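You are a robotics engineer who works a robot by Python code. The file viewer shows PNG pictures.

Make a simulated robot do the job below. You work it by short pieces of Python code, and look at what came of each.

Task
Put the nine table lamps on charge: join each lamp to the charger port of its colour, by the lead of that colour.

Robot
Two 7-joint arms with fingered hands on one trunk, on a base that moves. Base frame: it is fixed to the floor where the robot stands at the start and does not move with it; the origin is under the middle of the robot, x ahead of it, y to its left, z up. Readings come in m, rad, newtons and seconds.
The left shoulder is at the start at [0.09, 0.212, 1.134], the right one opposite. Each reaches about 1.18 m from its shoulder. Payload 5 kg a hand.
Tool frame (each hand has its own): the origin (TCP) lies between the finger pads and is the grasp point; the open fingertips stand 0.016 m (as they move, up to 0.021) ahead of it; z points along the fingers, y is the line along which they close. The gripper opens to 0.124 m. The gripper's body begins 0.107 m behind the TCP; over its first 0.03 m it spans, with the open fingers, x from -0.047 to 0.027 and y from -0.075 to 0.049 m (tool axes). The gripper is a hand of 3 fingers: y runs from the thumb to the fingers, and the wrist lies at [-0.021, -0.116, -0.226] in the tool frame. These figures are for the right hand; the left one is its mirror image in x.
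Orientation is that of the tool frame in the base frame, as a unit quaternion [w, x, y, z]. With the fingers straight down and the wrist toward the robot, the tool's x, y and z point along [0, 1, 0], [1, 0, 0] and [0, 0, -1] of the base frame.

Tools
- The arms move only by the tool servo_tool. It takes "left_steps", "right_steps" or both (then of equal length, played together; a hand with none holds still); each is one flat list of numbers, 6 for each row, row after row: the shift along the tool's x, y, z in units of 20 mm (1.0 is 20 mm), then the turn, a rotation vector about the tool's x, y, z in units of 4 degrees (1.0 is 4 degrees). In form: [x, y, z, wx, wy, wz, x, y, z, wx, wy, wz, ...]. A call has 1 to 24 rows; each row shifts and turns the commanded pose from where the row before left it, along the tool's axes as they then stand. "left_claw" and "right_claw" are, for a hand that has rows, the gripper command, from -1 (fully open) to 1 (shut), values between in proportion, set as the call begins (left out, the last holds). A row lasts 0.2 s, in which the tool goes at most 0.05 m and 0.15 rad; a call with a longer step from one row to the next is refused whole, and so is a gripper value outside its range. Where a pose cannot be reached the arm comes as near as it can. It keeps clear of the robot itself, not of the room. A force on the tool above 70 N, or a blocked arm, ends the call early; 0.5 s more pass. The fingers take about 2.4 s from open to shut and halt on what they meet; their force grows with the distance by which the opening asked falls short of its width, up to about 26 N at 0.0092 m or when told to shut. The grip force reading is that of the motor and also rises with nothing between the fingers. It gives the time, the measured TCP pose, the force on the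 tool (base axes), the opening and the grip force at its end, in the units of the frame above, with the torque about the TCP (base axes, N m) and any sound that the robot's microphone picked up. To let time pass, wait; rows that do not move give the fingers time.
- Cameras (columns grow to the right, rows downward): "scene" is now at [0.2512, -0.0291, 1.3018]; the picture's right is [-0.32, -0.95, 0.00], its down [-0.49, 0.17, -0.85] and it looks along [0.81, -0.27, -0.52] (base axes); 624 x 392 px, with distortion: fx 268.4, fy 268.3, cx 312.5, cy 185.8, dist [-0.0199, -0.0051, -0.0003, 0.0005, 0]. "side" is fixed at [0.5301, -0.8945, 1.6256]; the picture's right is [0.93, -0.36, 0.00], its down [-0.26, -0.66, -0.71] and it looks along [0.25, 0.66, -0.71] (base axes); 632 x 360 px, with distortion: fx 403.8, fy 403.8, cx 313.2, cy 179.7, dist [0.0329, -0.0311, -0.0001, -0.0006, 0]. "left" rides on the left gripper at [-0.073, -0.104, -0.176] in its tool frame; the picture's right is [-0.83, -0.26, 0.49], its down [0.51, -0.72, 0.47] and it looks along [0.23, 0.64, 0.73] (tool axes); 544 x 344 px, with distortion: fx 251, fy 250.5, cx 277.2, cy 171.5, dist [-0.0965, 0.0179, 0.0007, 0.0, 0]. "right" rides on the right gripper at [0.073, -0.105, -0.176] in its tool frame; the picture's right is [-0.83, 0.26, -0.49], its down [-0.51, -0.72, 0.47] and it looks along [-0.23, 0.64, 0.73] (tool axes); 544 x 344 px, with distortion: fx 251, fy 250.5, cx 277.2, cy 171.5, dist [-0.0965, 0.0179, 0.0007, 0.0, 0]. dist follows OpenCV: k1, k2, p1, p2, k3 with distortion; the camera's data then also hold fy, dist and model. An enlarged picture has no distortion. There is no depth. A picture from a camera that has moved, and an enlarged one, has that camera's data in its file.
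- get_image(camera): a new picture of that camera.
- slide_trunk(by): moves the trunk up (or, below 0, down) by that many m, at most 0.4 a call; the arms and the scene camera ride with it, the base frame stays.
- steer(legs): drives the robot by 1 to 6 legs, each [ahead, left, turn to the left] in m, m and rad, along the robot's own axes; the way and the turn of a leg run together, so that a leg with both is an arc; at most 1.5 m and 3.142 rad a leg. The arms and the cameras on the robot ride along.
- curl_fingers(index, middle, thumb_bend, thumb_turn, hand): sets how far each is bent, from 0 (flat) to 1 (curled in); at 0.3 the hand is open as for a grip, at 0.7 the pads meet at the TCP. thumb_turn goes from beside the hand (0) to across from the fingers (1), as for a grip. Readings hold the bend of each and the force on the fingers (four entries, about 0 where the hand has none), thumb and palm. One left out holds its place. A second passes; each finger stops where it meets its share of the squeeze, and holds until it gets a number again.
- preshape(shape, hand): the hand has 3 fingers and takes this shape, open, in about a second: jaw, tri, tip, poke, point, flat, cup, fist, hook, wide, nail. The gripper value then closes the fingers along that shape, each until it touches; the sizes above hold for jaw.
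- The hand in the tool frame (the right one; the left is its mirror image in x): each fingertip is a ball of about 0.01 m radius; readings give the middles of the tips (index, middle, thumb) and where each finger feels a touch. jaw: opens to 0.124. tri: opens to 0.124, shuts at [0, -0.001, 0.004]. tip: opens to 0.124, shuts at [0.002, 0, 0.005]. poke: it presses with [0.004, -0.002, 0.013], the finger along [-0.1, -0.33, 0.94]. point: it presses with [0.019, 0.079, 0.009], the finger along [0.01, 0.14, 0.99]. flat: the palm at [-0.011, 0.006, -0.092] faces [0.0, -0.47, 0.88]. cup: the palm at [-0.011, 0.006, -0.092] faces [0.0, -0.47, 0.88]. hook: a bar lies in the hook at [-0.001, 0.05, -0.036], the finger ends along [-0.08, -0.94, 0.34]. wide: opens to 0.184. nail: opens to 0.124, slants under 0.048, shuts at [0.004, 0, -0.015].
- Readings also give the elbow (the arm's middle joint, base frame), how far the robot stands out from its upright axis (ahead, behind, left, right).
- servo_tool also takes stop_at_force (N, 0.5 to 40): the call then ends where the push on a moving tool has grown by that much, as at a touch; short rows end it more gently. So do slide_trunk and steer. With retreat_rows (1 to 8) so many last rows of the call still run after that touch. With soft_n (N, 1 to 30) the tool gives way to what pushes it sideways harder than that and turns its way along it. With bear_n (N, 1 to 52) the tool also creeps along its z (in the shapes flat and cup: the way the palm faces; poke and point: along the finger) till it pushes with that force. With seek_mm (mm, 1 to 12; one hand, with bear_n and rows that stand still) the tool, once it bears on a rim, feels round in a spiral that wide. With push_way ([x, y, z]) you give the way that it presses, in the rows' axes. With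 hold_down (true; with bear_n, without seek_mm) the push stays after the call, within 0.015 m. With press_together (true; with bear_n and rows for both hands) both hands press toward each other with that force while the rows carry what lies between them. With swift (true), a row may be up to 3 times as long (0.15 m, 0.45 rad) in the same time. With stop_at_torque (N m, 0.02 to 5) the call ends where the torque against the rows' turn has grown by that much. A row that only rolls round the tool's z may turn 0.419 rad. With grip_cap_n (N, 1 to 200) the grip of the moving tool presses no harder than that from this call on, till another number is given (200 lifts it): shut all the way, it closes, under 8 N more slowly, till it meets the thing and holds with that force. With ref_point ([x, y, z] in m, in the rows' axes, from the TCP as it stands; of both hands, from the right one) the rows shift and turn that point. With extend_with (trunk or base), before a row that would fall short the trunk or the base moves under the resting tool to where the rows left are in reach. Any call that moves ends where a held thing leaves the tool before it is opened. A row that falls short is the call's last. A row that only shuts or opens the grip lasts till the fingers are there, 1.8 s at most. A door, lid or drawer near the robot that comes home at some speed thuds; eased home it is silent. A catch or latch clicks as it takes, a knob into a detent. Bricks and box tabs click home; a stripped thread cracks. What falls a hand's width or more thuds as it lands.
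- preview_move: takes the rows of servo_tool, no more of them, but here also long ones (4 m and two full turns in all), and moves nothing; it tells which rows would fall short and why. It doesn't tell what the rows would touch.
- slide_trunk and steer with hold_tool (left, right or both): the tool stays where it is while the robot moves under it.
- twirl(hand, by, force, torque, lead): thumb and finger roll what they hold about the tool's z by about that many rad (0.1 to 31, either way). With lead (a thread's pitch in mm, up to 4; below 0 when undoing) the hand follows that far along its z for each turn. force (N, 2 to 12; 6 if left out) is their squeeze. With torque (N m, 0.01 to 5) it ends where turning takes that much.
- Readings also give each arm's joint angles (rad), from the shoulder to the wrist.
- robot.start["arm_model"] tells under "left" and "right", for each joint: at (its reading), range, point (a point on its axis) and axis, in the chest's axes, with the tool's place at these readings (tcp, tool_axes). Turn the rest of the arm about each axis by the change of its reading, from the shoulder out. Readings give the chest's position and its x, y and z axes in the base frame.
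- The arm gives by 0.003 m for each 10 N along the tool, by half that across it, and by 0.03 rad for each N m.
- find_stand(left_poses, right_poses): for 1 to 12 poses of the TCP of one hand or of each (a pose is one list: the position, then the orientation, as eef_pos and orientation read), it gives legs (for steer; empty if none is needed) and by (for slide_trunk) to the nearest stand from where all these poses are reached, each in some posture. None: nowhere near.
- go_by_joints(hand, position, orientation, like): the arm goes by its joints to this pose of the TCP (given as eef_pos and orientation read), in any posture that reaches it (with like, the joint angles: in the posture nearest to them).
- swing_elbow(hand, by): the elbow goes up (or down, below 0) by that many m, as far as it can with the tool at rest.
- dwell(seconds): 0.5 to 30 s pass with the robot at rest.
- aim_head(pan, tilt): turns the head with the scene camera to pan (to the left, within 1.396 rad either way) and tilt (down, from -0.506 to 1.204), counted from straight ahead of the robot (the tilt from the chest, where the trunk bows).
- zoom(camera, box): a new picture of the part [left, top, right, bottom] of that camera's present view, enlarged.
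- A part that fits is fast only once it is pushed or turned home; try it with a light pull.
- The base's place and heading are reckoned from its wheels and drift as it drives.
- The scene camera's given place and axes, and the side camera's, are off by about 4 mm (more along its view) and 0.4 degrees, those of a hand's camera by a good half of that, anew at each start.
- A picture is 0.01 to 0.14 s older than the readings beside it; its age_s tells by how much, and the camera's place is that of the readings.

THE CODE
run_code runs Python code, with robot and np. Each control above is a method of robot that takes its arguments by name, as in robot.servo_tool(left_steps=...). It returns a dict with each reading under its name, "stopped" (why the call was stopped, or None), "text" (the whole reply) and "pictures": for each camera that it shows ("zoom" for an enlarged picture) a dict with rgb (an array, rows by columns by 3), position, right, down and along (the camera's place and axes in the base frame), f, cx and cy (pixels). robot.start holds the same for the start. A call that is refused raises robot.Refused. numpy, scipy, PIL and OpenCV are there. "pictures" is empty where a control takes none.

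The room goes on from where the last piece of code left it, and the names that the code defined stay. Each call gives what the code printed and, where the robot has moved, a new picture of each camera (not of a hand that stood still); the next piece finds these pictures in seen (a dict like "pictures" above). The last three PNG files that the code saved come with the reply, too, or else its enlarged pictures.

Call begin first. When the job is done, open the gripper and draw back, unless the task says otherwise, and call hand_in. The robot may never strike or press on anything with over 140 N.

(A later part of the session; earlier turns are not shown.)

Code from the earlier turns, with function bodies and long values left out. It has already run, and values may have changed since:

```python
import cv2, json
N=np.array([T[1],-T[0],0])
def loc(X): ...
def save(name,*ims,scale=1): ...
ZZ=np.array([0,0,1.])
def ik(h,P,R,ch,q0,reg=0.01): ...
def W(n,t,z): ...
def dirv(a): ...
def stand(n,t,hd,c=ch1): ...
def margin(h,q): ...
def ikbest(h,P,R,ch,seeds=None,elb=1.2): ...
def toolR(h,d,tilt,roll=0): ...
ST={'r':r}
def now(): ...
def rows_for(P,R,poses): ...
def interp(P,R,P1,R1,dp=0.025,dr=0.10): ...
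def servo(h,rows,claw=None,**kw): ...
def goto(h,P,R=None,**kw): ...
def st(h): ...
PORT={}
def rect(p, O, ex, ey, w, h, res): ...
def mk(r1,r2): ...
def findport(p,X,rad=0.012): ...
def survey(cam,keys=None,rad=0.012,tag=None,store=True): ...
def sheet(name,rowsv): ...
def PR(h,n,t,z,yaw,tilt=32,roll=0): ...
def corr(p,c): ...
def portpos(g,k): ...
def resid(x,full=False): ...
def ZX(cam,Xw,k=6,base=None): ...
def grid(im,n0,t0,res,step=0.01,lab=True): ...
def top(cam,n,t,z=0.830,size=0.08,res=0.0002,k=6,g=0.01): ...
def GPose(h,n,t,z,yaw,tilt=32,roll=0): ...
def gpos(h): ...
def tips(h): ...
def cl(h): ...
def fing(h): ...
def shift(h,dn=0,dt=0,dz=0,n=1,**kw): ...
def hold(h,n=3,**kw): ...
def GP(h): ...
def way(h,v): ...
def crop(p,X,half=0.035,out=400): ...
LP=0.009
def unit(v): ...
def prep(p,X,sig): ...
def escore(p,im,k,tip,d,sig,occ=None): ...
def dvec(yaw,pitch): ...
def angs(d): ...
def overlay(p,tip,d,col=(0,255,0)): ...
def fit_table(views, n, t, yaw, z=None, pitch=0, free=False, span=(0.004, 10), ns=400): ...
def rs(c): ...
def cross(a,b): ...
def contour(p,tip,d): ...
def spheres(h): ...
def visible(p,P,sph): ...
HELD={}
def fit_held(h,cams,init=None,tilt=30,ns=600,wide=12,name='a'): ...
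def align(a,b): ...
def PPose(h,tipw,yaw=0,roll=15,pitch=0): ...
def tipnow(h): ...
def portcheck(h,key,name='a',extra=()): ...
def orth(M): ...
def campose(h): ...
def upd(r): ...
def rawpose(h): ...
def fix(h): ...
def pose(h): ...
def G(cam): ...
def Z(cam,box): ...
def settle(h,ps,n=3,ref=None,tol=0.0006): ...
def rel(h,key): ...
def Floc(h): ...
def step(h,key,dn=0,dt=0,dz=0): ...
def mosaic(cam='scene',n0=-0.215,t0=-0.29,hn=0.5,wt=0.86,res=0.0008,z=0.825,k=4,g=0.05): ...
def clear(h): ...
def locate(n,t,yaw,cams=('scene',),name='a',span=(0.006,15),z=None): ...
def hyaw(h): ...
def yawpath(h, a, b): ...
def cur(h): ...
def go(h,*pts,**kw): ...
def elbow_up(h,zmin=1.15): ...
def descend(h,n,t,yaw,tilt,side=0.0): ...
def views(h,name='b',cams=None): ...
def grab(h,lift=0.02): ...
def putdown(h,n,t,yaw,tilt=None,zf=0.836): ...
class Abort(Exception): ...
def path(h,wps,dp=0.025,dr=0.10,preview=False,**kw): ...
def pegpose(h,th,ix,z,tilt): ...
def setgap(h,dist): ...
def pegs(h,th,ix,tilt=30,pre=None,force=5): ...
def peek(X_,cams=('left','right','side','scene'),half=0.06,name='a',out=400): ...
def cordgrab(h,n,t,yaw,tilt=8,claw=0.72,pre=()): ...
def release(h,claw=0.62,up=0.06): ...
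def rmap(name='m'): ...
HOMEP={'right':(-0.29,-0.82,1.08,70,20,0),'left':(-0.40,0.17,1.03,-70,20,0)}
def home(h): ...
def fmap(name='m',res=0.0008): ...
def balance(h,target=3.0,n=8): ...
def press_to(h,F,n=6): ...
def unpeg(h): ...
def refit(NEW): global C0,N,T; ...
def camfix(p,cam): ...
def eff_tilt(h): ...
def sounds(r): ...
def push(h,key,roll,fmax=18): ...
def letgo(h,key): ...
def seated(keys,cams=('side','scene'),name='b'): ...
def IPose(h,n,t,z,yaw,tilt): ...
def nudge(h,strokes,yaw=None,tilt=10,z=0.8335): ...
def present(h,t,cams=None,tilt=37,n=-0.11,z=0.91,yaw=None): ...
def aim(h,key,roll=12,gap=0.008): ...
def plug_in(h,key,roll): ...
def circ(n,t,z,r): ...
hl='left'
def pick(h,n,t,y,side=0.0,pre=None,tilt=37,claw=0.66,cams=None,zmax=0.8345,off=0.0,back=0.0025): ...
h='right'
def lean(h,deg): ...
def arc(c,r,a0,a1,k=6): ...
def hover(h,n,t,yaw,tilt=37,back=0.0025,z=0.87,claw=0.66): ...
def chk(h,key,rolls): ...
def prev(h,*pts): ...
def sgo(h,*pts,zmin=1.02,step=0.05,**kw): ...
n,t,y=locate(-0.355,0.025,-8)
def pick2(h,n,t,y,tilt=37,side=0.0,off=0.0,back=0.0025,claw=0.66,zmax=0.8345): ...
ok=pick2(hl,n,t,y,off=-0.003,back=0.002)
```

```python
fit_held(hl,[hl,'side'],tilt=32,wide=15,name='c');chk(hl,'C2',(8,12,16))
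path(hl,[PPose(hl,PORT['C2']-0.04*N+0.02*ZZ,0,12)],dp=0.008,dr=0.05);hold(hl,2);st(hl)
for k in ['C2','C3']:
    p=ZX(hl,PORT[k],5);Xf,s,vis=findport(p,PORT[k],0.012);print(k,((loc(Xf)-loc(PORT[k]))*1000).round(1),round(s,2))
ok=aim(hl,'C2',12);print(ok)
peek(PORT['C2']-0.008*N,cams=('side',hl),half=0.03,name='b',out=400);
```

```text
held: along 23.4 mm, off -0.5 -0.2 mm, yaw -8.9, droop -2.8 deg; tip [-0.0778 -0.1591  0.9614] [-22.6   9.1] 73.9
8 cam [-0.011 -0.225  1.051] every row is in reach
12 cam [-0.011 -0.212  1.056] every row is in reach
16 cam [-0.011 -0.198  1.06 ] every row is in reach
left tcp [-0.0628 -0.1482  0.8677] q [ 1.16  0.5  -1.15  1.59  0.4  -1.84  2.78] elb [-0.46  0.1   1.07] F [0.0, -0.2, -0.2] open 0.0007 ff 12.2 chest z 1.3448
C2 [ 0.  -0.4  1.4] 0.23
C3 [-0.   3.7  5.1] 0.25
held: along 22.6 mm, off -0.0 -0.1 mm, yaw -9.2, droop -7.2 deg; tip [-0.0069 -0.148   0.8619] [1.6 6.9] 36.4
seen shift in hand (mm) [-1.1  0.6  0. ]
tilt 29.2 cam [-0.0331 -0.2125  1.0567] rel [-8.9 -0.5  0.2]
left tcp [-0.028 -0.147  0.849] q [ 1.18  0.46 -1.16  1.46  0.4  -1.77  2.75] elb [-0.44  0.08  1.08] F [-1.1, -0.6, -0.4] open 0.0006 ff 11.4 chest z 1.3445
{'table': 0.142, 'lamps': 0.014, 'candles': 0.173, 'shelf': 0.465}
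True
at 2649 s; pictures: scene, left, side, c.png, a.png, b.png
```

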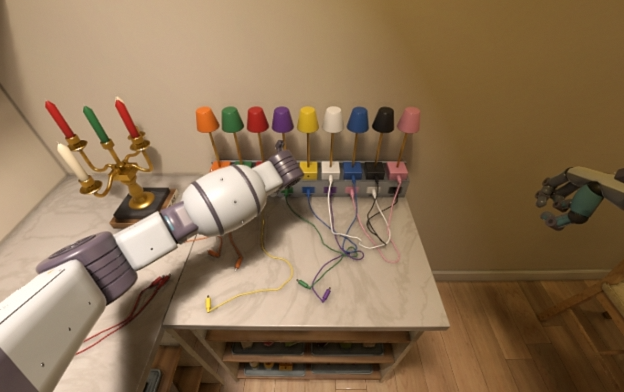

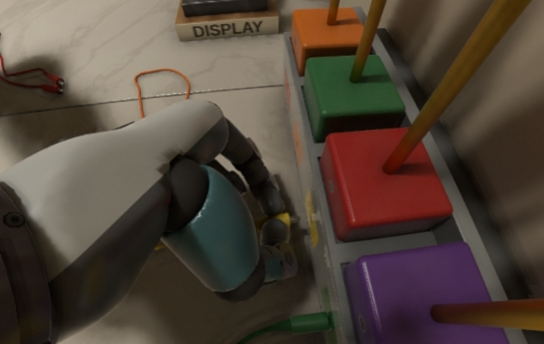

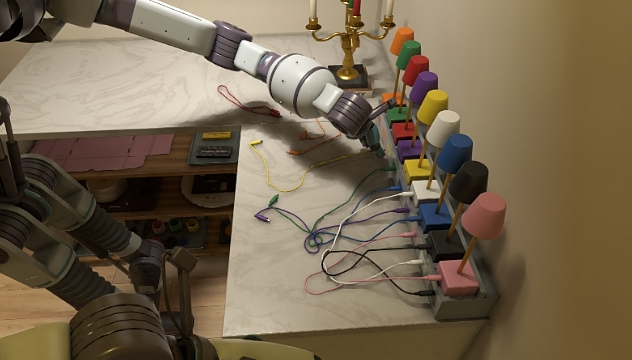

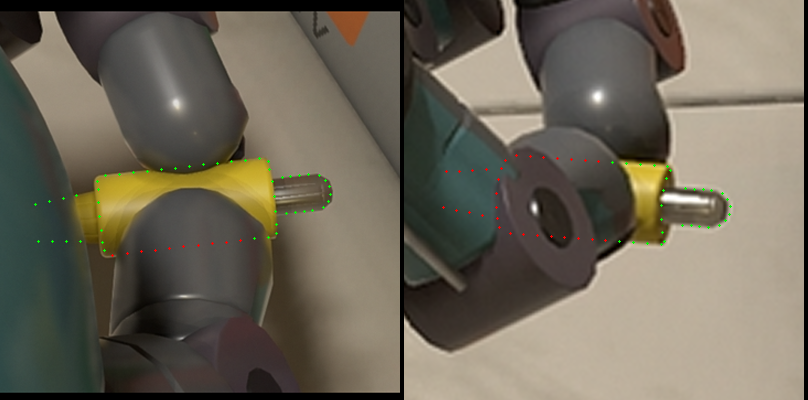

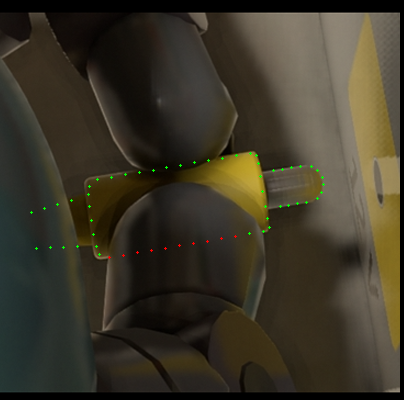

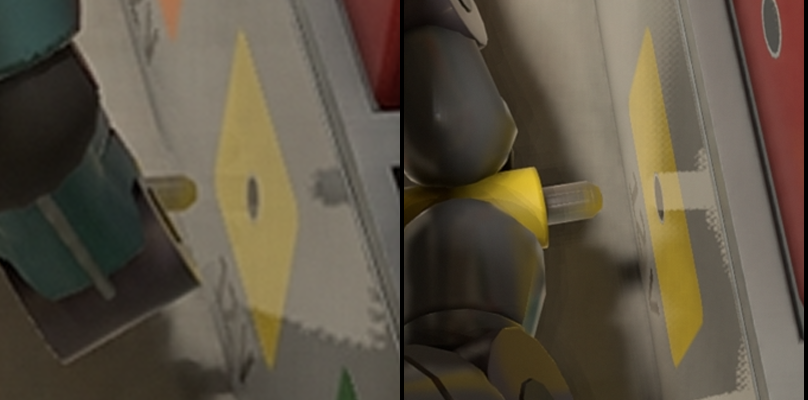

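```python
def unyaw(h,deg):
    tt,dt=HELD[h];HELD[h]=(tt,unit(dt+np.array([0,np.radians(deg),0])))
unyaw(hl,4)
path(hl,[PPose(hl,PORT['C2']-0.008*N-0.0004*ZZ,0,12)],dp=0.003,dr=0.02)
ok=push(hl,'C2',12,fmax=15)
peek(PORT['C2']-0.008*N,cams=('side',hl),half=0.04,name='b',out=400);
```

```text
[-2.9  0.4  0.9] F[ 0.  -0.2 -0.2] 
[-1.1 -0.6  0.7] F[ 0.1  0.1 -0.2] 
[ 1.4  0.4 -0.9] F[-0.1  0.1 -0.3] 
[ 2.3  0.6 -0.4] F[-0.8 -0.  -0.2] 
[ 3.4 -0.  -0.6] F[-1.7 -0.2 -0.1] 
[ 5.1  0.1 -0.1] F[-1.1 -0.2 -0.4] 
[ 6.6 -0.2  0.2] F[-2.1 -1.  -0.2] 
[ 7.  -0.1 -0.1] F[-4.3 -2.1 -0.9] 
[ 7.2 -0.3 -0.6] F[-5.4 -0.3 -0.7] 
[ 7.6 -0.3 -1.4] F[-7.  -0.1 -2.2] 
[ 8.7 -0.2 -1. ] F[-7.6 -1.4 -0.8] 
[10.4 -0.8 -0.2] F[-5.9 -1.1 -0.4] 
[11.2 -1.1 -1.2] F[-6.  -0.6 -1.7] heard: snap
[12.  -1.  -0.9] F[-5.8 -1.9 -1.6] 
[12.1 -0.2 -0.2] F[-4.1 -1.7 -2.2] 
[12.3 -0.3 -0.2] F[-1.2 -2.3 -0.6] 
[11.9 -0.4 -0.3] F[ 0.9 -2.6 -0.5] 
[11.9 -0.3 -0.3] F[ 0.6 -2.6 -0.2] 
[11.5 -1.   0.1] F[ 2.4 -1.8 -0.5] 
held a pull of 2.4 N
[11.5 -1.   0.1] F[-0.2 -2.7 -0.6]
at 2676 s; pictures: scene, left, side, b.png
```

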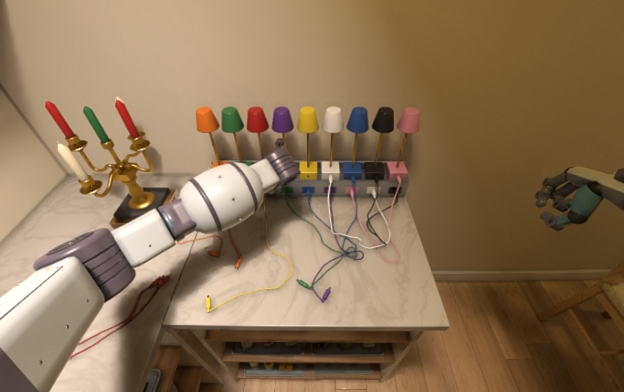

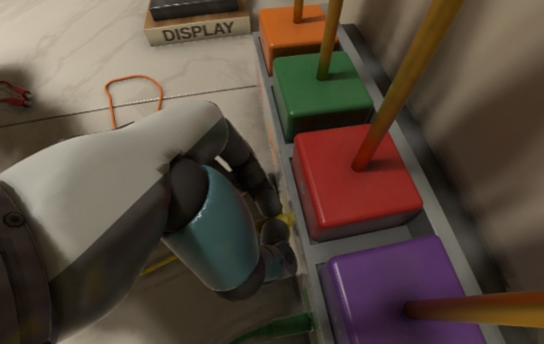

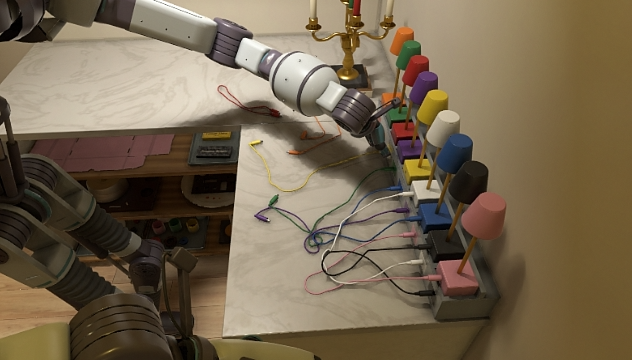

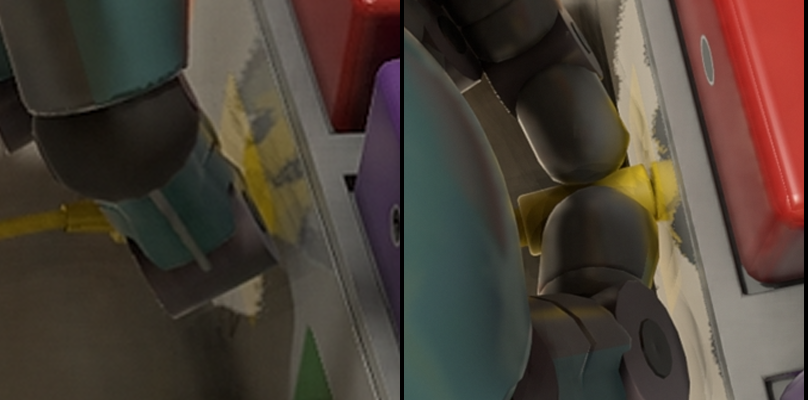

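```python
def lhome():
    sgo(hl,(-0.16,min(0.0,cur(hl)[1]+0.03),0.98,-25,30,0),(-0.28,0.05,1.0,-55,20,0),HOMEP['left'])
letgo(hl,'C2');lhome();seated(['C2','C3']);fmap()
```

```text
let go []
left tcp [-0.3979  0.1682  1.0137] q [ 1.07  1.94 -1.32  2.32  0.82 -0.43  1.4 ] elb [-0.9   0.35  1.44] F [-0.5, 0.1, 0.9] open 0.0199 ff 0.0 chest z 1.3461
{'table': 0.305, 'lamps': 0.482, 'candles': 0.26, 'shelf': 0.04}
at 2694 s; pictures: scene, left, side, b.png, m.png
```

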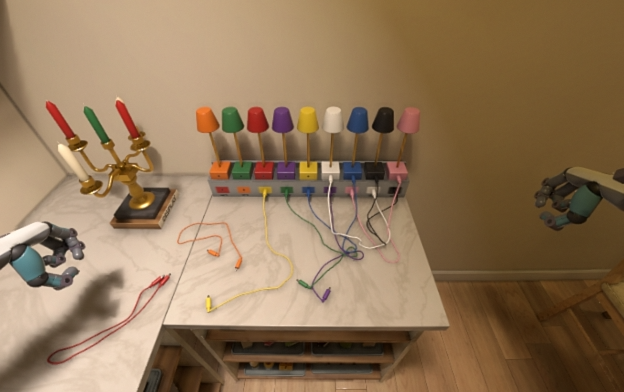

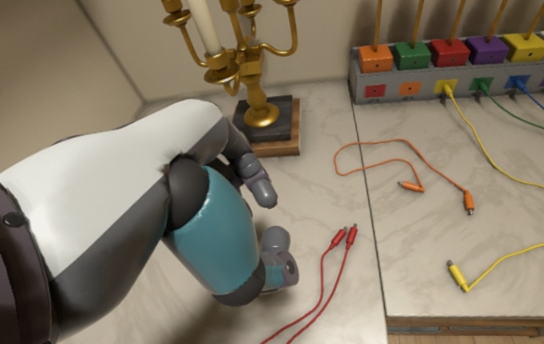

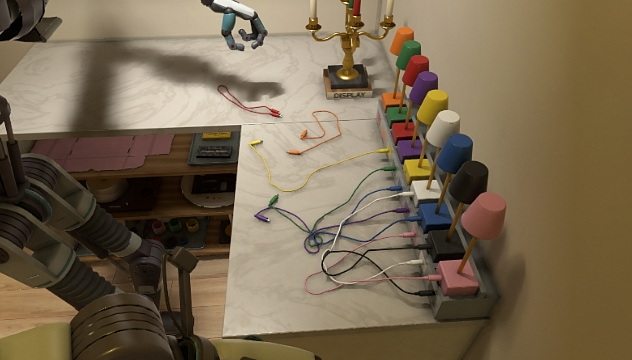

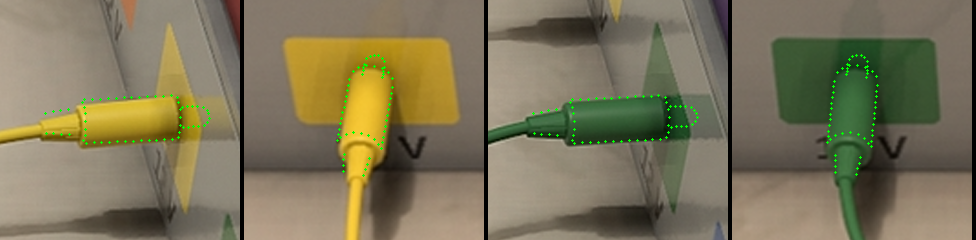

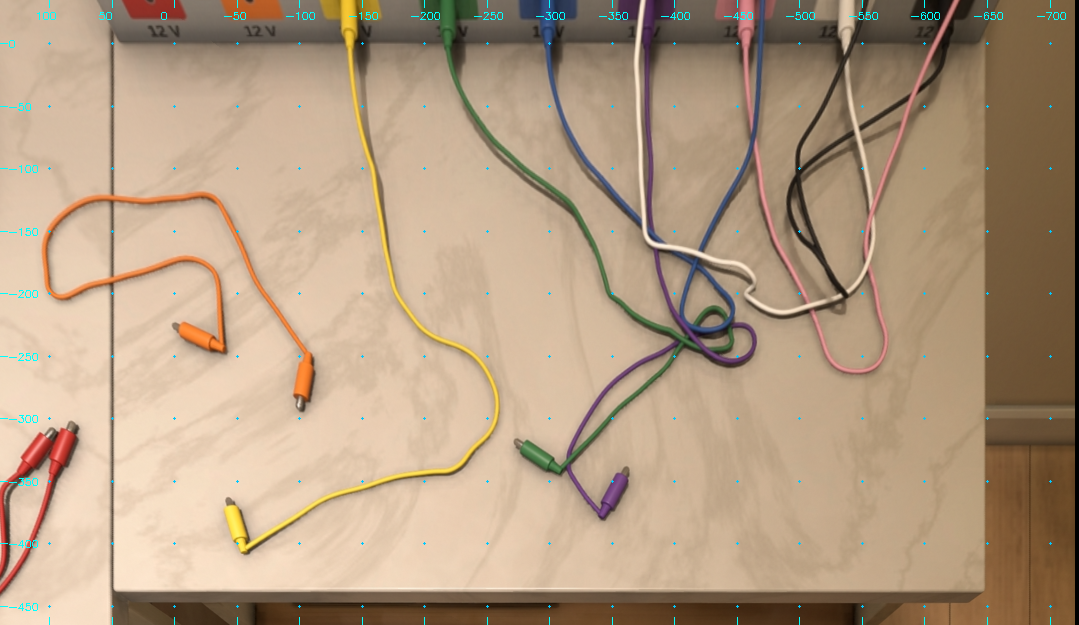

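```python
upd(robot.swing_elbow(hand=hl,by=float(1.32-ST['r']['left_elbow'][2])));print(cl(hl))
if ST['r']['right_elbow'][2]>1.25: upd(robot.swing_elbow(hand='right',by=-0.1))
cordgrab(h,-0.360,-0.135,108,tilt=10,pre=[(-0.28,-0.55,1.0,90,15,0),(-0.32,-0.25,0.96,105,10,0)])
go(h,(-0.345,-0.19,0.87,110),(-0.325,-0.225,0.845,110),dp=0.005,stop_at_force=3);hold(h,1)
release(h);go(h,(-0.30,-0.36,0.97,100,25,0));peek(W(-0.32,-0.2,0.828),cams=('scene',),half=0.15,out=600,name='b');
```

```text
{'table': 0.304, 'lamps': 0.483, 'candles': 0.261, 'shelf': 0.11}
STOPPED stopped in row 16 (right hand): the force on the tool changed by as much as was asked; the commanded pose now lies on the row's line, as far along as 
down at [-0.3605 -0.1358  0.8306]
tips [0.0046, 0.0199, -0.014] [0.0025, -0.0197, -0.016] ff [0.0, 0.0, 0.1, 0.1, 1.9, 0.0] touch [None, None, [-0.0026, -0.0108, -0.0059]] open 0.0177 grip 0.0 F [-0.3, -0.19, 1.15]
at 2735 s; pictures: scene, right, side, a.png, b.png
```

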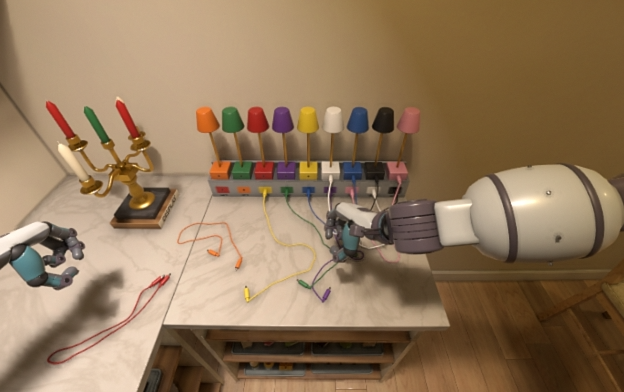

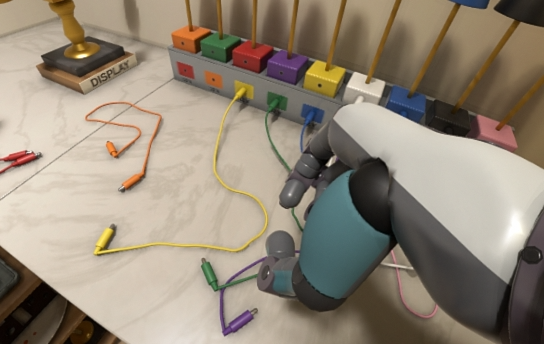

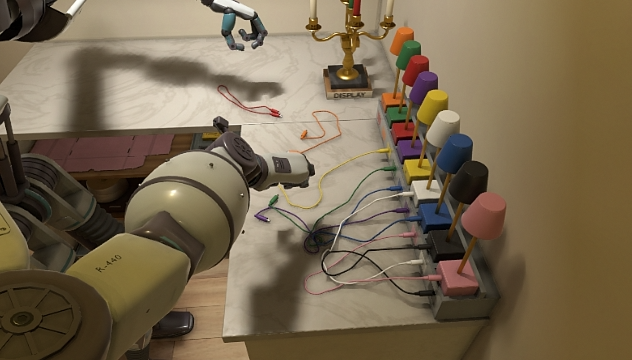

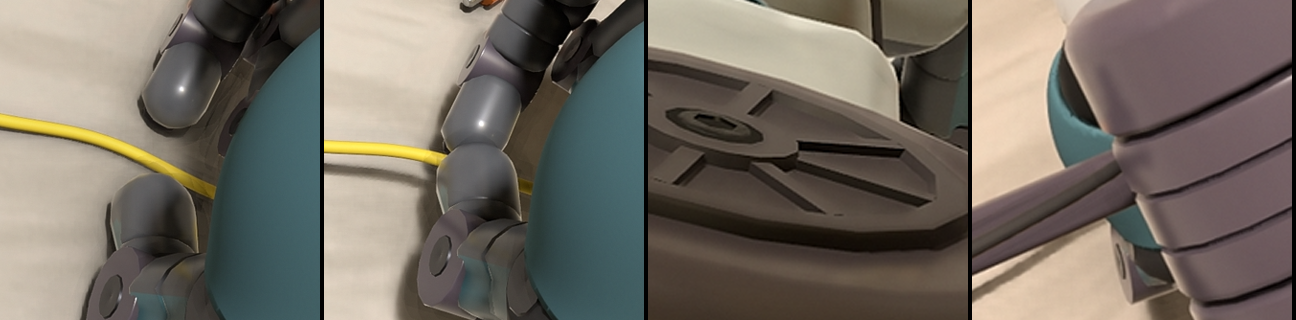

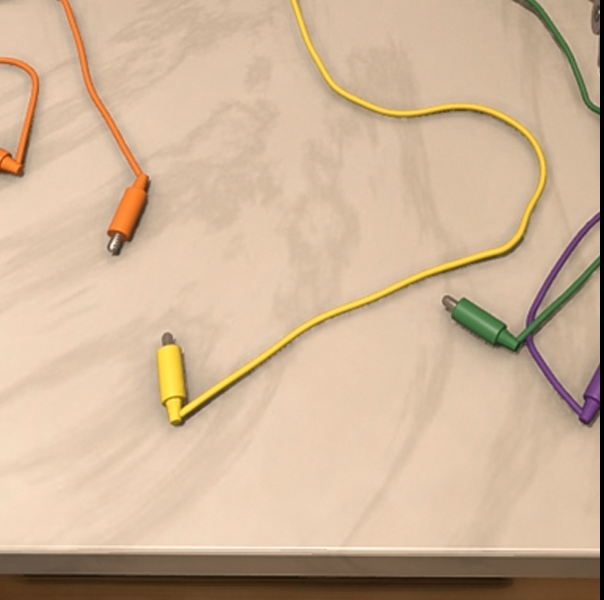

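```python
n,t,y=locate(-0.36,-0.145,15,name='c')
tail=W(n,t,0)-dirv(y)*0.022
s=[tuple(loc(tail+dirv(y)*0.033+dirv(y-90)*0.02)[:2])]+arc(tail,0.035,y-20,y+45,6)
print(np.round(s,3))
upd(robot.preshape(shape='poke',hand=h))
go(h,(-0.32,-0.22,0.96,90,10,0))
nudge(h,[s]);go(h,(-0.30,-0.33,0.97,85,25,0));peek(W(-0.35,-0.14,0.828),cams=('scene',),half=0.08,out=480);
```

```text
plug middle [-0.3596 -0.143 ] yaw 15.6 score 48
[[-0.344 -0.159]
 [-0.346 -0.152]
 [-0.346 -0.144]
 [-0.348 -0.136]
 [-0.352 -0.129]
 [-0.357 -0.123]
 [-0.364 -0.118]]
STOPPED stopped in row 16 (right hand): the force on the tool changed by as much as was asked; the commanded pose now lies on the row's line, as far along as 
stroke at z 0.8307 end [-0.3643 -0.1186  0.8319] [-0.3 -0.3 -0.4]
at 2757 s; pictures: scene, right, side, c.png, a.png
```

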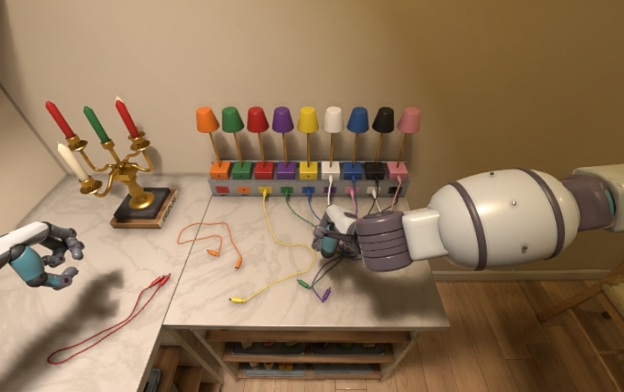

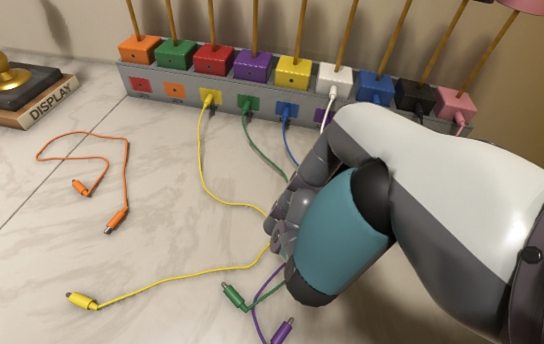

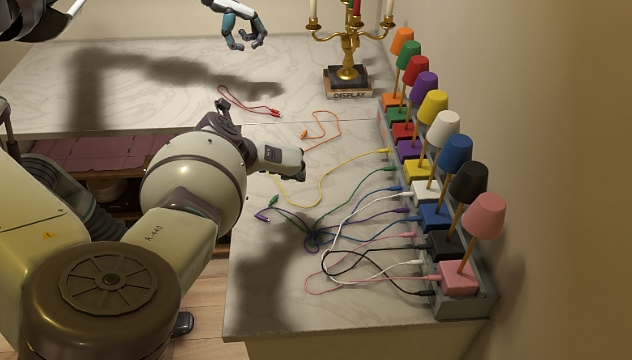

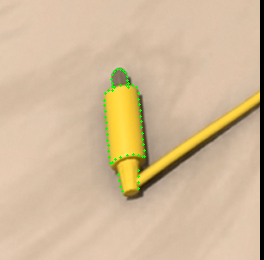

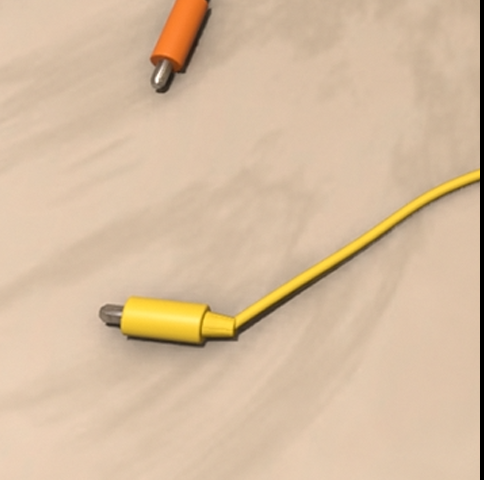

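```python
ok=pick(h,-0.378,-0.121,88,pre=[(-0.30,-0.2,0.95,88,35,0)],tilt=39,back=0.003);print(ok)
if ok:
    sgo(h,(-0.33,-0.14,0.93,85,39,0),(-0.22,-0.2,1.05,60,39,0),(-0.14,-0.29,1.03,25,39,0),dp=0.01,dr=0.06,step=0.1)
    present(h,float(loc(PORT['L4'])[1]),tilt=39,n=-0.11,z=0.945,cams=[h,'side'],yaw=12);st(h);chk(h,'L4',(20,))
```

```text
plug middle [-0.3767 -0.1212] yaw 84.3 score 53
right tcp [-0.3738 -0.1165  0.8536] q [ 1.36  0.4  -1.92  2.12 -0.02 -1.23  2.46] elb [-0.4  -0.68  1.12] F [0.1, -0.1, 0.4] open 0.0219 ff 0.0 chest z 1.3444
{'table': 0.109, 'lamps': 0.334, 'candles': 0.435, 'shelf': 0.736}
STOPPED stopped in row 16 (right hand): the force on the tool changed by as much as was asked; the commanded pose now lies on the row's line, as far along as 
down at [-0.3779 -0.1232  0.8307]
tips [0.0056, 0.0198, -0.0148] [0.0028, -0.021, -0.016] ff [0.0, 0.1, 0.0, 0.0, 2.8, 0.0] touch [None, None, [-0.0031, -0.0229, -0.0064]] open 0.0216 grip 0.0 F [0.18, -0.02, 1.99]
tips [0.0056, 0.0096, -0.0141] [0.003, -0.0153, -0.0163] ff [10.6, 0.1, 0.0, 0.0, 10.7, 0.0] touch [[0.0029, 0.0045, -0.0084], None, [0.003, -0.0065, -0.0091]] open 0.0031 grip 11.7 F [-0.13, -0.32, -0.02]
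True
right tcp [-0.1318 -0.2862  1.0147] q [ 1.53  0.42 -1.59  1.96  0.4  -1.87  2.79] elb [-0.37 -0.69  1.2 ] F [0.9, 0.7, -0.6] open 0.0029 ff 11.6 chest z 1.3444
{'table': 0.27, 'lamps': 0.211, 'candles': 0.342, 'shelf': 0.698}
held: along 24.5 mm, off 1.1 -0.7 mm, yaw -5.4, droop 1.0 deg; tip [-0.0859 -0.2924  0.9424] [17.1  4.7] 68.3
eff tilt 35.0
right tcp [-0.1034 -0.2989  0.9305] q [ 1.39  0.38 -1.52  1.77  0.38 -1.83  2.94] elb [-0.39 -0.67  1.14] F [-0.2, -1.0, -1.5] open 0.0029 ff 10.9 chest z 1.3449
20 cam [-0.029 -0.26   1.12 ] every row is in reach
at 2793 s; pictures: scene, right, side, a.png, b.png, c.png
```

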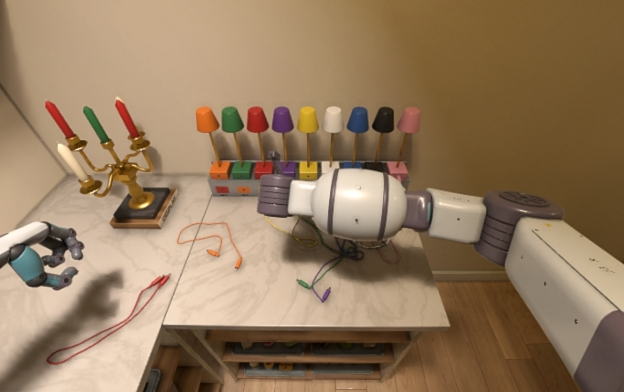

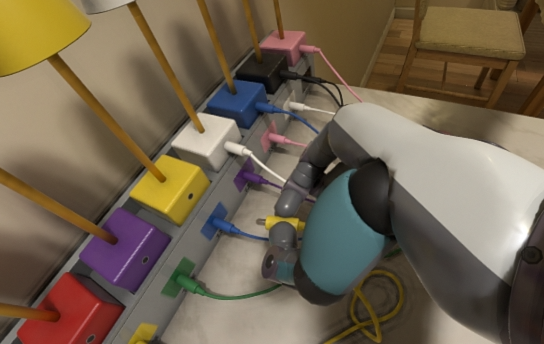

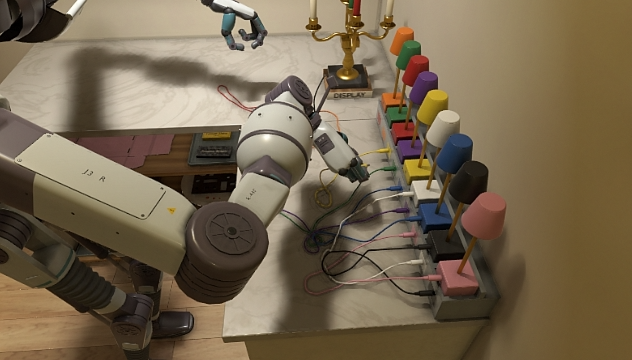

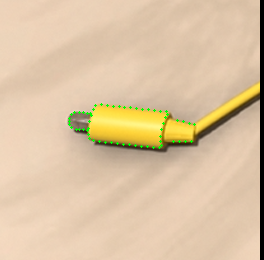

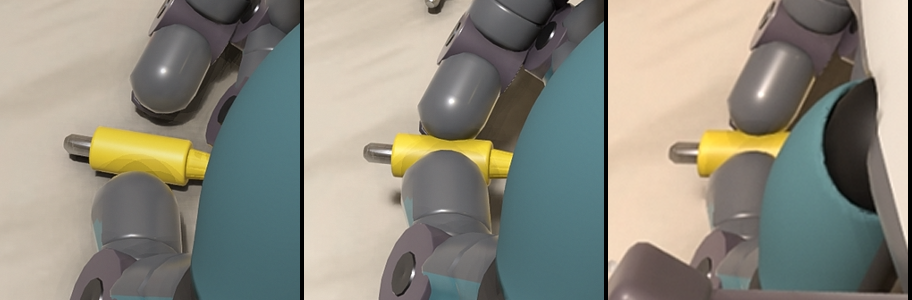

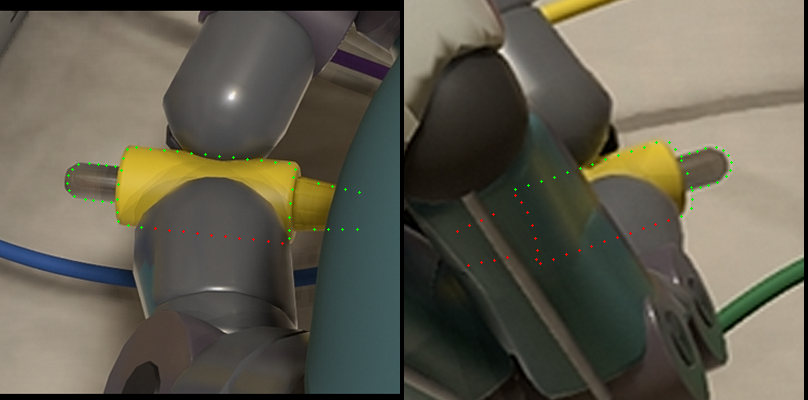

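```python
ok=plug_in(h,'L4',20)
if ok: seated(['L4','L5']);fmap()
```

```text
held: along 25.1 mm, off 1.1 -1.0 mm, yaw -8.9, droop -4.5 deg; tip [-0.0004 -0.298   0.9203] [1.6 5.3] 37.4
seen shift in hand (mm) [ 0.9 -0.3  0.4]
tilt 35.0 cam [-0.0512 -0.259   1.1197] rel [-8.   0.5  0.1]
right tcp [-0.0204 -0.2973  0.9075] q [ 1.31  0.25 -1.27  1.43  0.47 -1.77  2.97] elb [-0.39 -0.61  1.11] F [0.2, -0.6, -0.3] open 0.0026 ff 12.2 chest z 1.3448
{'table': 0.197, 'lamps': 0.03, 'candles': 0.293, 'shelf': 0.71}
[-3.7 -1.5 -1.1] F[-0.1  0.  -0.1] 
[-2.6  0.2 -0.1] F[ 0.2  0.2 -0.2] 
[ 0.  -0.5  0.1] F[ 0.1  0.6 -0.4] 
[ 1.3 -0.3 -0. ] F[-0.4  0.4 -0.6] 
[ 1.4 -0.1 -0.4] F[-1.1  0.3 -0.5] 
[ 2.9  0.5 -0.1] F[-2.5  0.1  0.3] 
[ 4.1  1.  -0.4] F[-3.6  0.2 -0.5] 
[ 5.2  1.  -0.3] F[-3.4  0.7 -1. ] 
[ 6.2  0.2 -0.8] F[-4.9  0.7 -0.9] 
[ 6.8 -0.2 -1. ] F[-6.4 -0.  -1.5] 
[ 7.2 -0.1 -1. ] F[-7.3 -0.8 -1.4] 
[7.  0.5 0.1] F[-7.8 -0.5 -0.3] 
[ 8.8  0.1 -0.2] F[-5.8 -0.6 -0.6] 
[ 9.9  0.2 -0.3] F[-5.8 -0.5 -1.2] heard: snap
[ 9.9  0.2 -0.3] F[-5.6 -0.4 -1.4] 
[ 9.9  0.2 -0.3] F[-5.5 -0.4 -1. ] 
[ 9.8  0.2 -0.3] F[-3.5  0.3 -0.8] 
[ 9.9 -0.1 -0.4] F[-0.7 -0.5 -0.7] 
[10.1  1.8  0.1] F[ 0.8 -1.2 -1. ] 
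[ 9.4 -0.1 -1.7] F[ 0.8  1.1 -0.5] 
[ 9.7  0.5 -0.4] F[ 0.3  0.2 -1.1] 
[ 8.   0.5 -1.3] F[ 2.9  0.4 -0.3] 
held a pull of 2.9 N
[9.6 0.9 0. ] F[ 0.7  0.  -1.3] 
let go []
at 2842 s; pictures: scene, right, side, a.png, b.png, m.png
```

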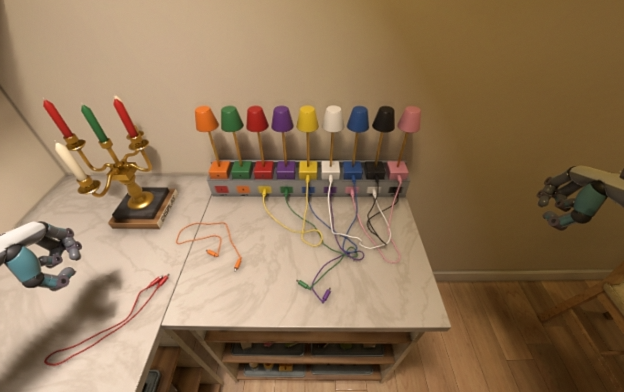

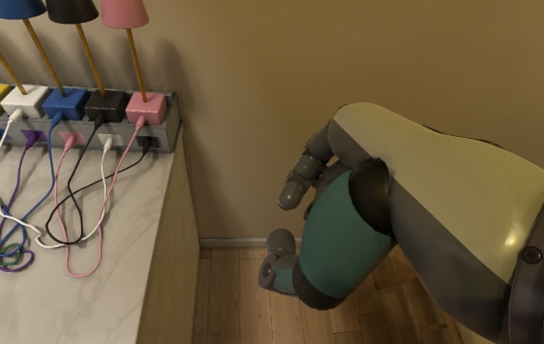

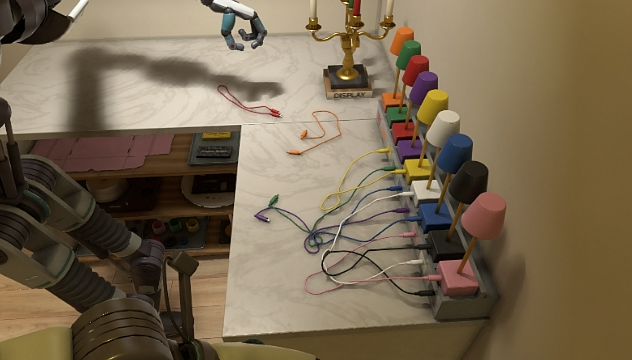

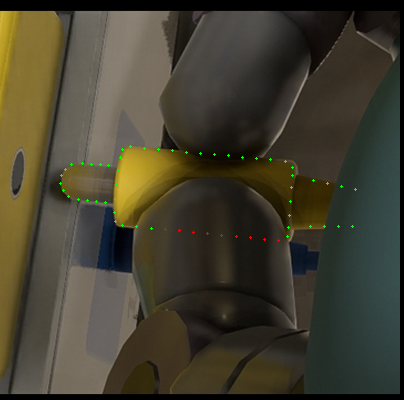

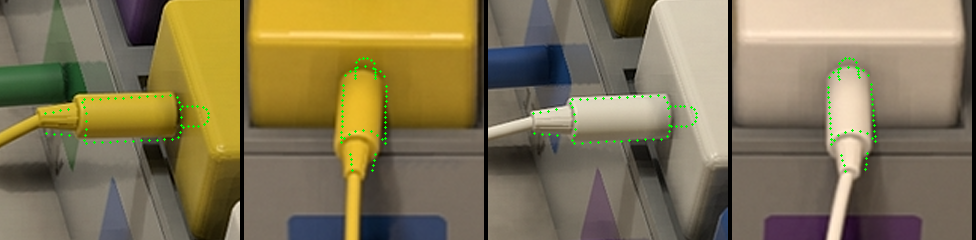

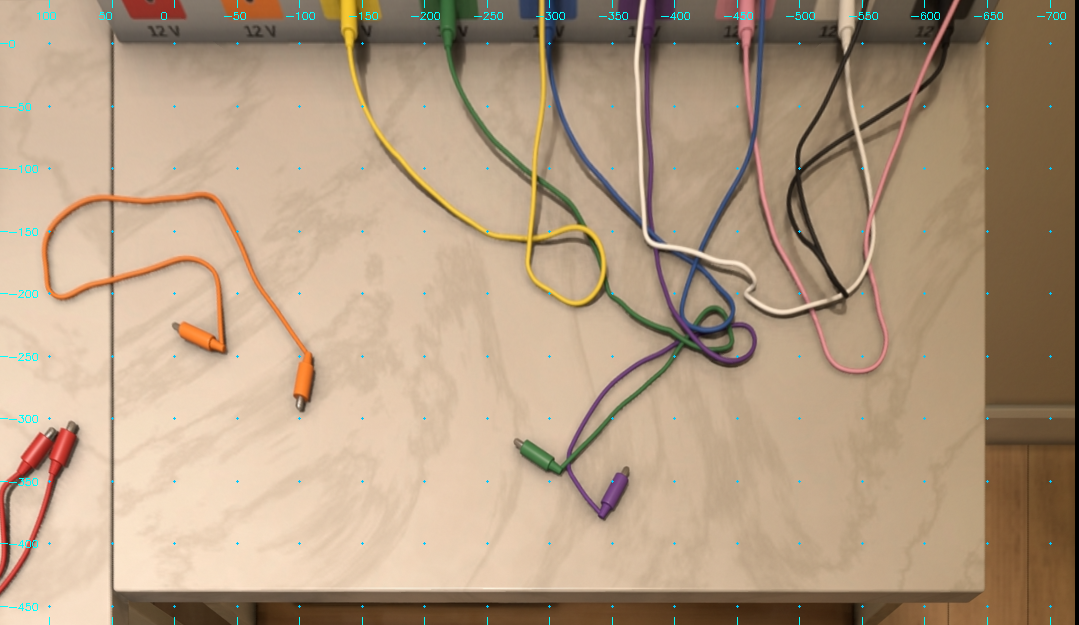

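```python
ims=[]
for k in ['L4','L5','L3']:
    X_=PORT[k]-0.004*N;ims.append(crop(ZX('side',X_),X_,0.022,400)['rgb'])
save('a',*ims)
ims=[]
for k in ['L4','L5','L3']:
    X_=PORT[k]-0.004*N;ims.append(crop(ZX('right',X_),X_,0.03,400)['rgb'])
save('b',*ims)
O=W(0.03,-0.3,0.935);save('c',mosaic(n0=0.03,t0=-0.3,hn=0.14,wt=0.40,res=0.00035,k=6,z=0.937))
```

```text
at 2842 s; pictures: a.png, b.png, c.png
```

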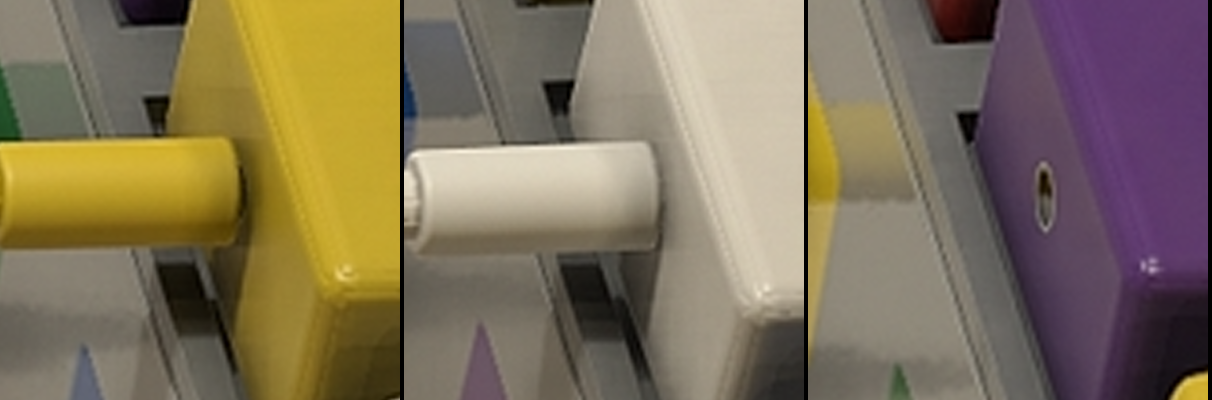

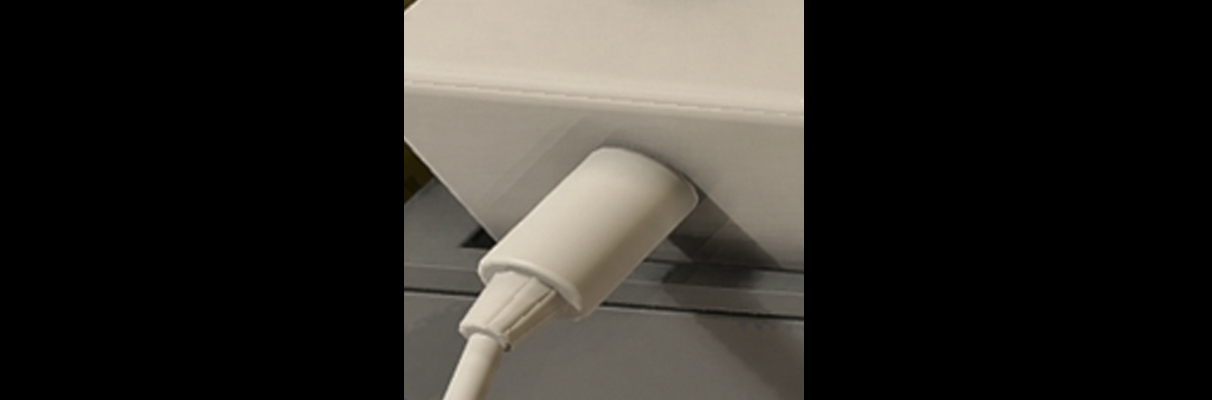

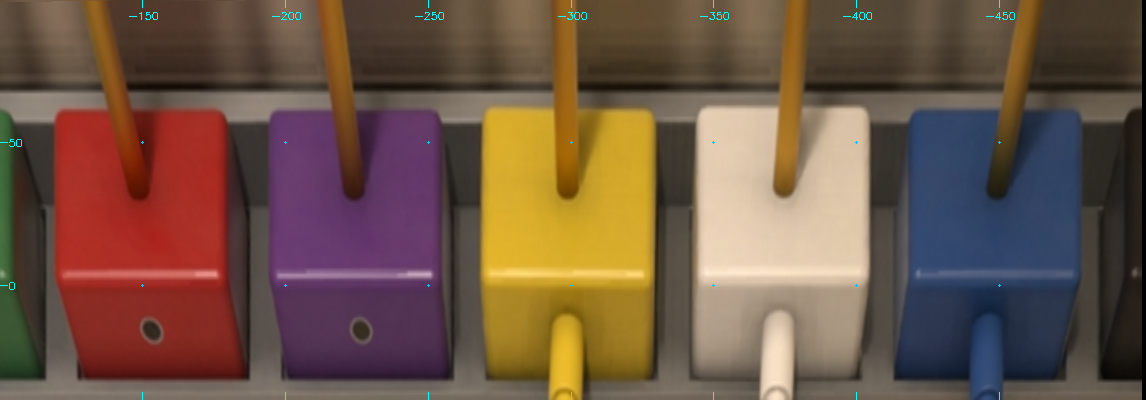

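```python
def shoulders(keys,cam='side',half=0.012,out=220,name='a'):
    ims=[]
    for k in keys:
        X_=PORT[k]-0.002*N;p=crop(ZX(cam,X_),X_,half,out);im=p['rgb'].copy();cv2.putText(im,k,(3,14),0,0.5,(0,255,255),1);ims.append(im)
    save(name,*ims)
shoulders(['L8','L7','L6','L5','L4'],name='a',out=260)
shoulders(['C8','C7','C6','C5','C4','C3','C2'],name='b',out=200)
```

```text
at 2842 s; pictures: a.png, b.png
```

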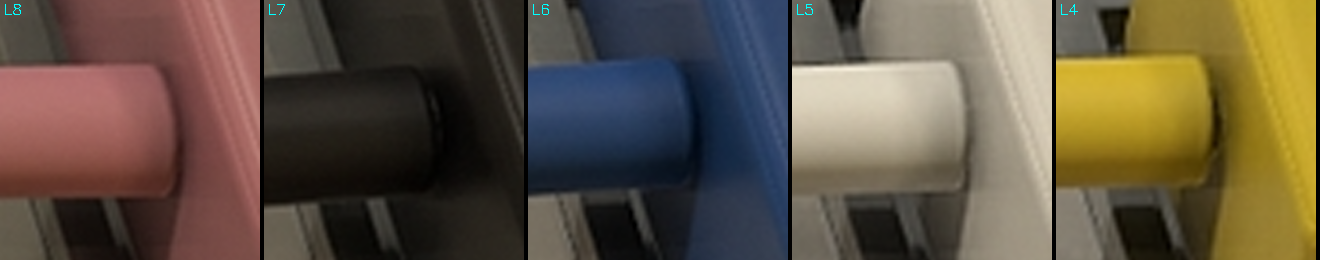

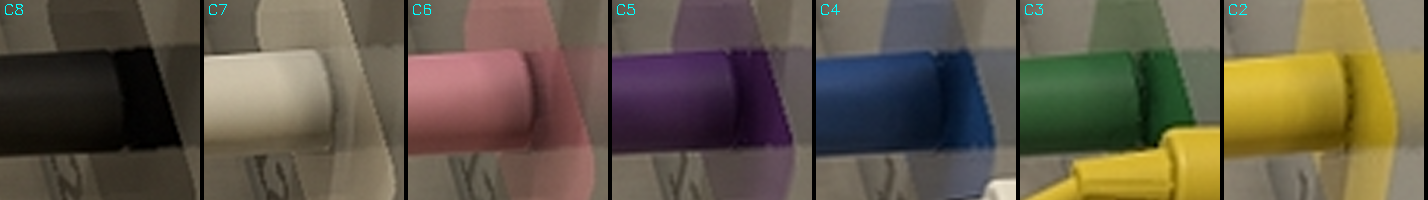

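```python
def repress(h,key,roll,fmax=11,tilt=33):
    sg=1 if h=='right' else -1;t=np.radians(tilt)
    d=unit(np.array([sg*np.cos(t),-0.05,np.sin(t)]));dn=np.array([-sg*np.sin(t),0,np.cos(t)])
    c0=np.array([sg*0.0045,-0.002,-0.0148])+dn*0.0055
    HELD[h]=(c0+d*0.0265,d)
    X=PORT[key]+(LP-0.001)*N
    hold(h,2,claw=0.68)
    path(h,[PPose(h,X-0.06*N+0.06*ZZ,0,roll)],dp=0.015,dr=0.07);elbow_up(h,1.13)
    path(h,[PPose(h,X-0.008*N+0.024*ZZ,0,roll)],dp=0.006,stop_at_force=4)
    ps=PPose(h,X,0,roll);path(h,[ps],dp=0.003,stop_at_force=4);settle(h,ps,n=2);print(rel(h,key),Floc(h))
    ims=peek(PORT[key]-0.012*N,cams=(h,),half=0.03,name=None,out=360)
    for cap in [5,5,12,18,26]: r=hold(h,3,claw=1,grip_cap_n=cap)
    fing(h);log=[]
    for i in range(12):
        P,R=pose(h);dd=R.T@(0.0008*N)/0.02;r=servo(h,[np.r_[dd,0,0,0]]+[[0]*6]*4);F=Floc(h);log.append('%s F%s %s'%(rel(h,key),F,sounds(r)))
        if F[0]<-fmax:break
    ims+=peek(PORT[key]-0.012*N,cams=(h,),half=0.03,name=None,out=360)
    for i in range(8):
        P,R=pose(h);dd=R.T@(-0.0008*N)/0.02;r=servo(h,[np.r_[dd,0,0,0]]+[[0]*6]*4);F=Floc(h);log.append('%s F%s %s'%(rel(h,key),F,sounds(r)))
        if F[0]>-2.5:break
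    print('\n'.join(log));save('b',*ims)
if ST['r']['right_elbow'][2]>1.25: upd(robot.swing_elbow(hand='right',by=-0.1))
go(h,(-0.26,-0.55,1.02,50,30,0),(-0.15,-0.32,1.0,15,35,10))
repress(h,'L4',20)
letgo(h,'L4');home(h);shoulders(['L8','L7','L6','L5','L4'],name='a',out=260)
```

```text
[ 8.7 -1.1 -0.2] [ 0.1 -0.1  0. ]
tips [0.0061, 0.0096, -0.0126] [0.0012, -0.0142, -0.016] ff [23.6, 0.0, 0.0, 0.0, 23.9, 0.0] touch [[0.0001, 0.0039, -0.0052], None, [-0.0018, -0.0082, -0.0054]] open 0.0013 grip 25.9 F [0.29, -0.02, 0.55]
[ 8.8 -1.1  0.1] F[ 1.2 -0.3  1.4] []
[ 9.1 -0.5 -0.3] F[-2.6 -0.5 -0.2] []
[ 9.5 -0.6 -0.1] F[-5.  -0.6  0. ] []
[10.2 -1.4  0.6] F[-6.  -1.1 -0.1] []
[10.8 -1.4  0.1] F[-5.9 -0.8  0.3] []
[10.7 -1.4  0.4] F[-7.2 -0.8  1.1] []
[11.2 -1.1  0.8] F[-9.8 -1.3  0.1] []
[11.5 -1.   0.9] F[-11.3   0.    0.6] []
[11.6 -0.9  1. ] F[-10.   -0.8   0.7] []
[11.5 -1.   1. ] F[-7.5  0.6  1.3] []
[11.4 -1.   1. ] F[-4.6  1.   1.5] []
[11.3 -1.   1. ] F[-2.7  1.6  1.7] []
[11.2 -0.7  0.7] F[-0.2  1.   1.7] []
let go []
at 2891 s; pictures: scene, side, b.png, a.png
```

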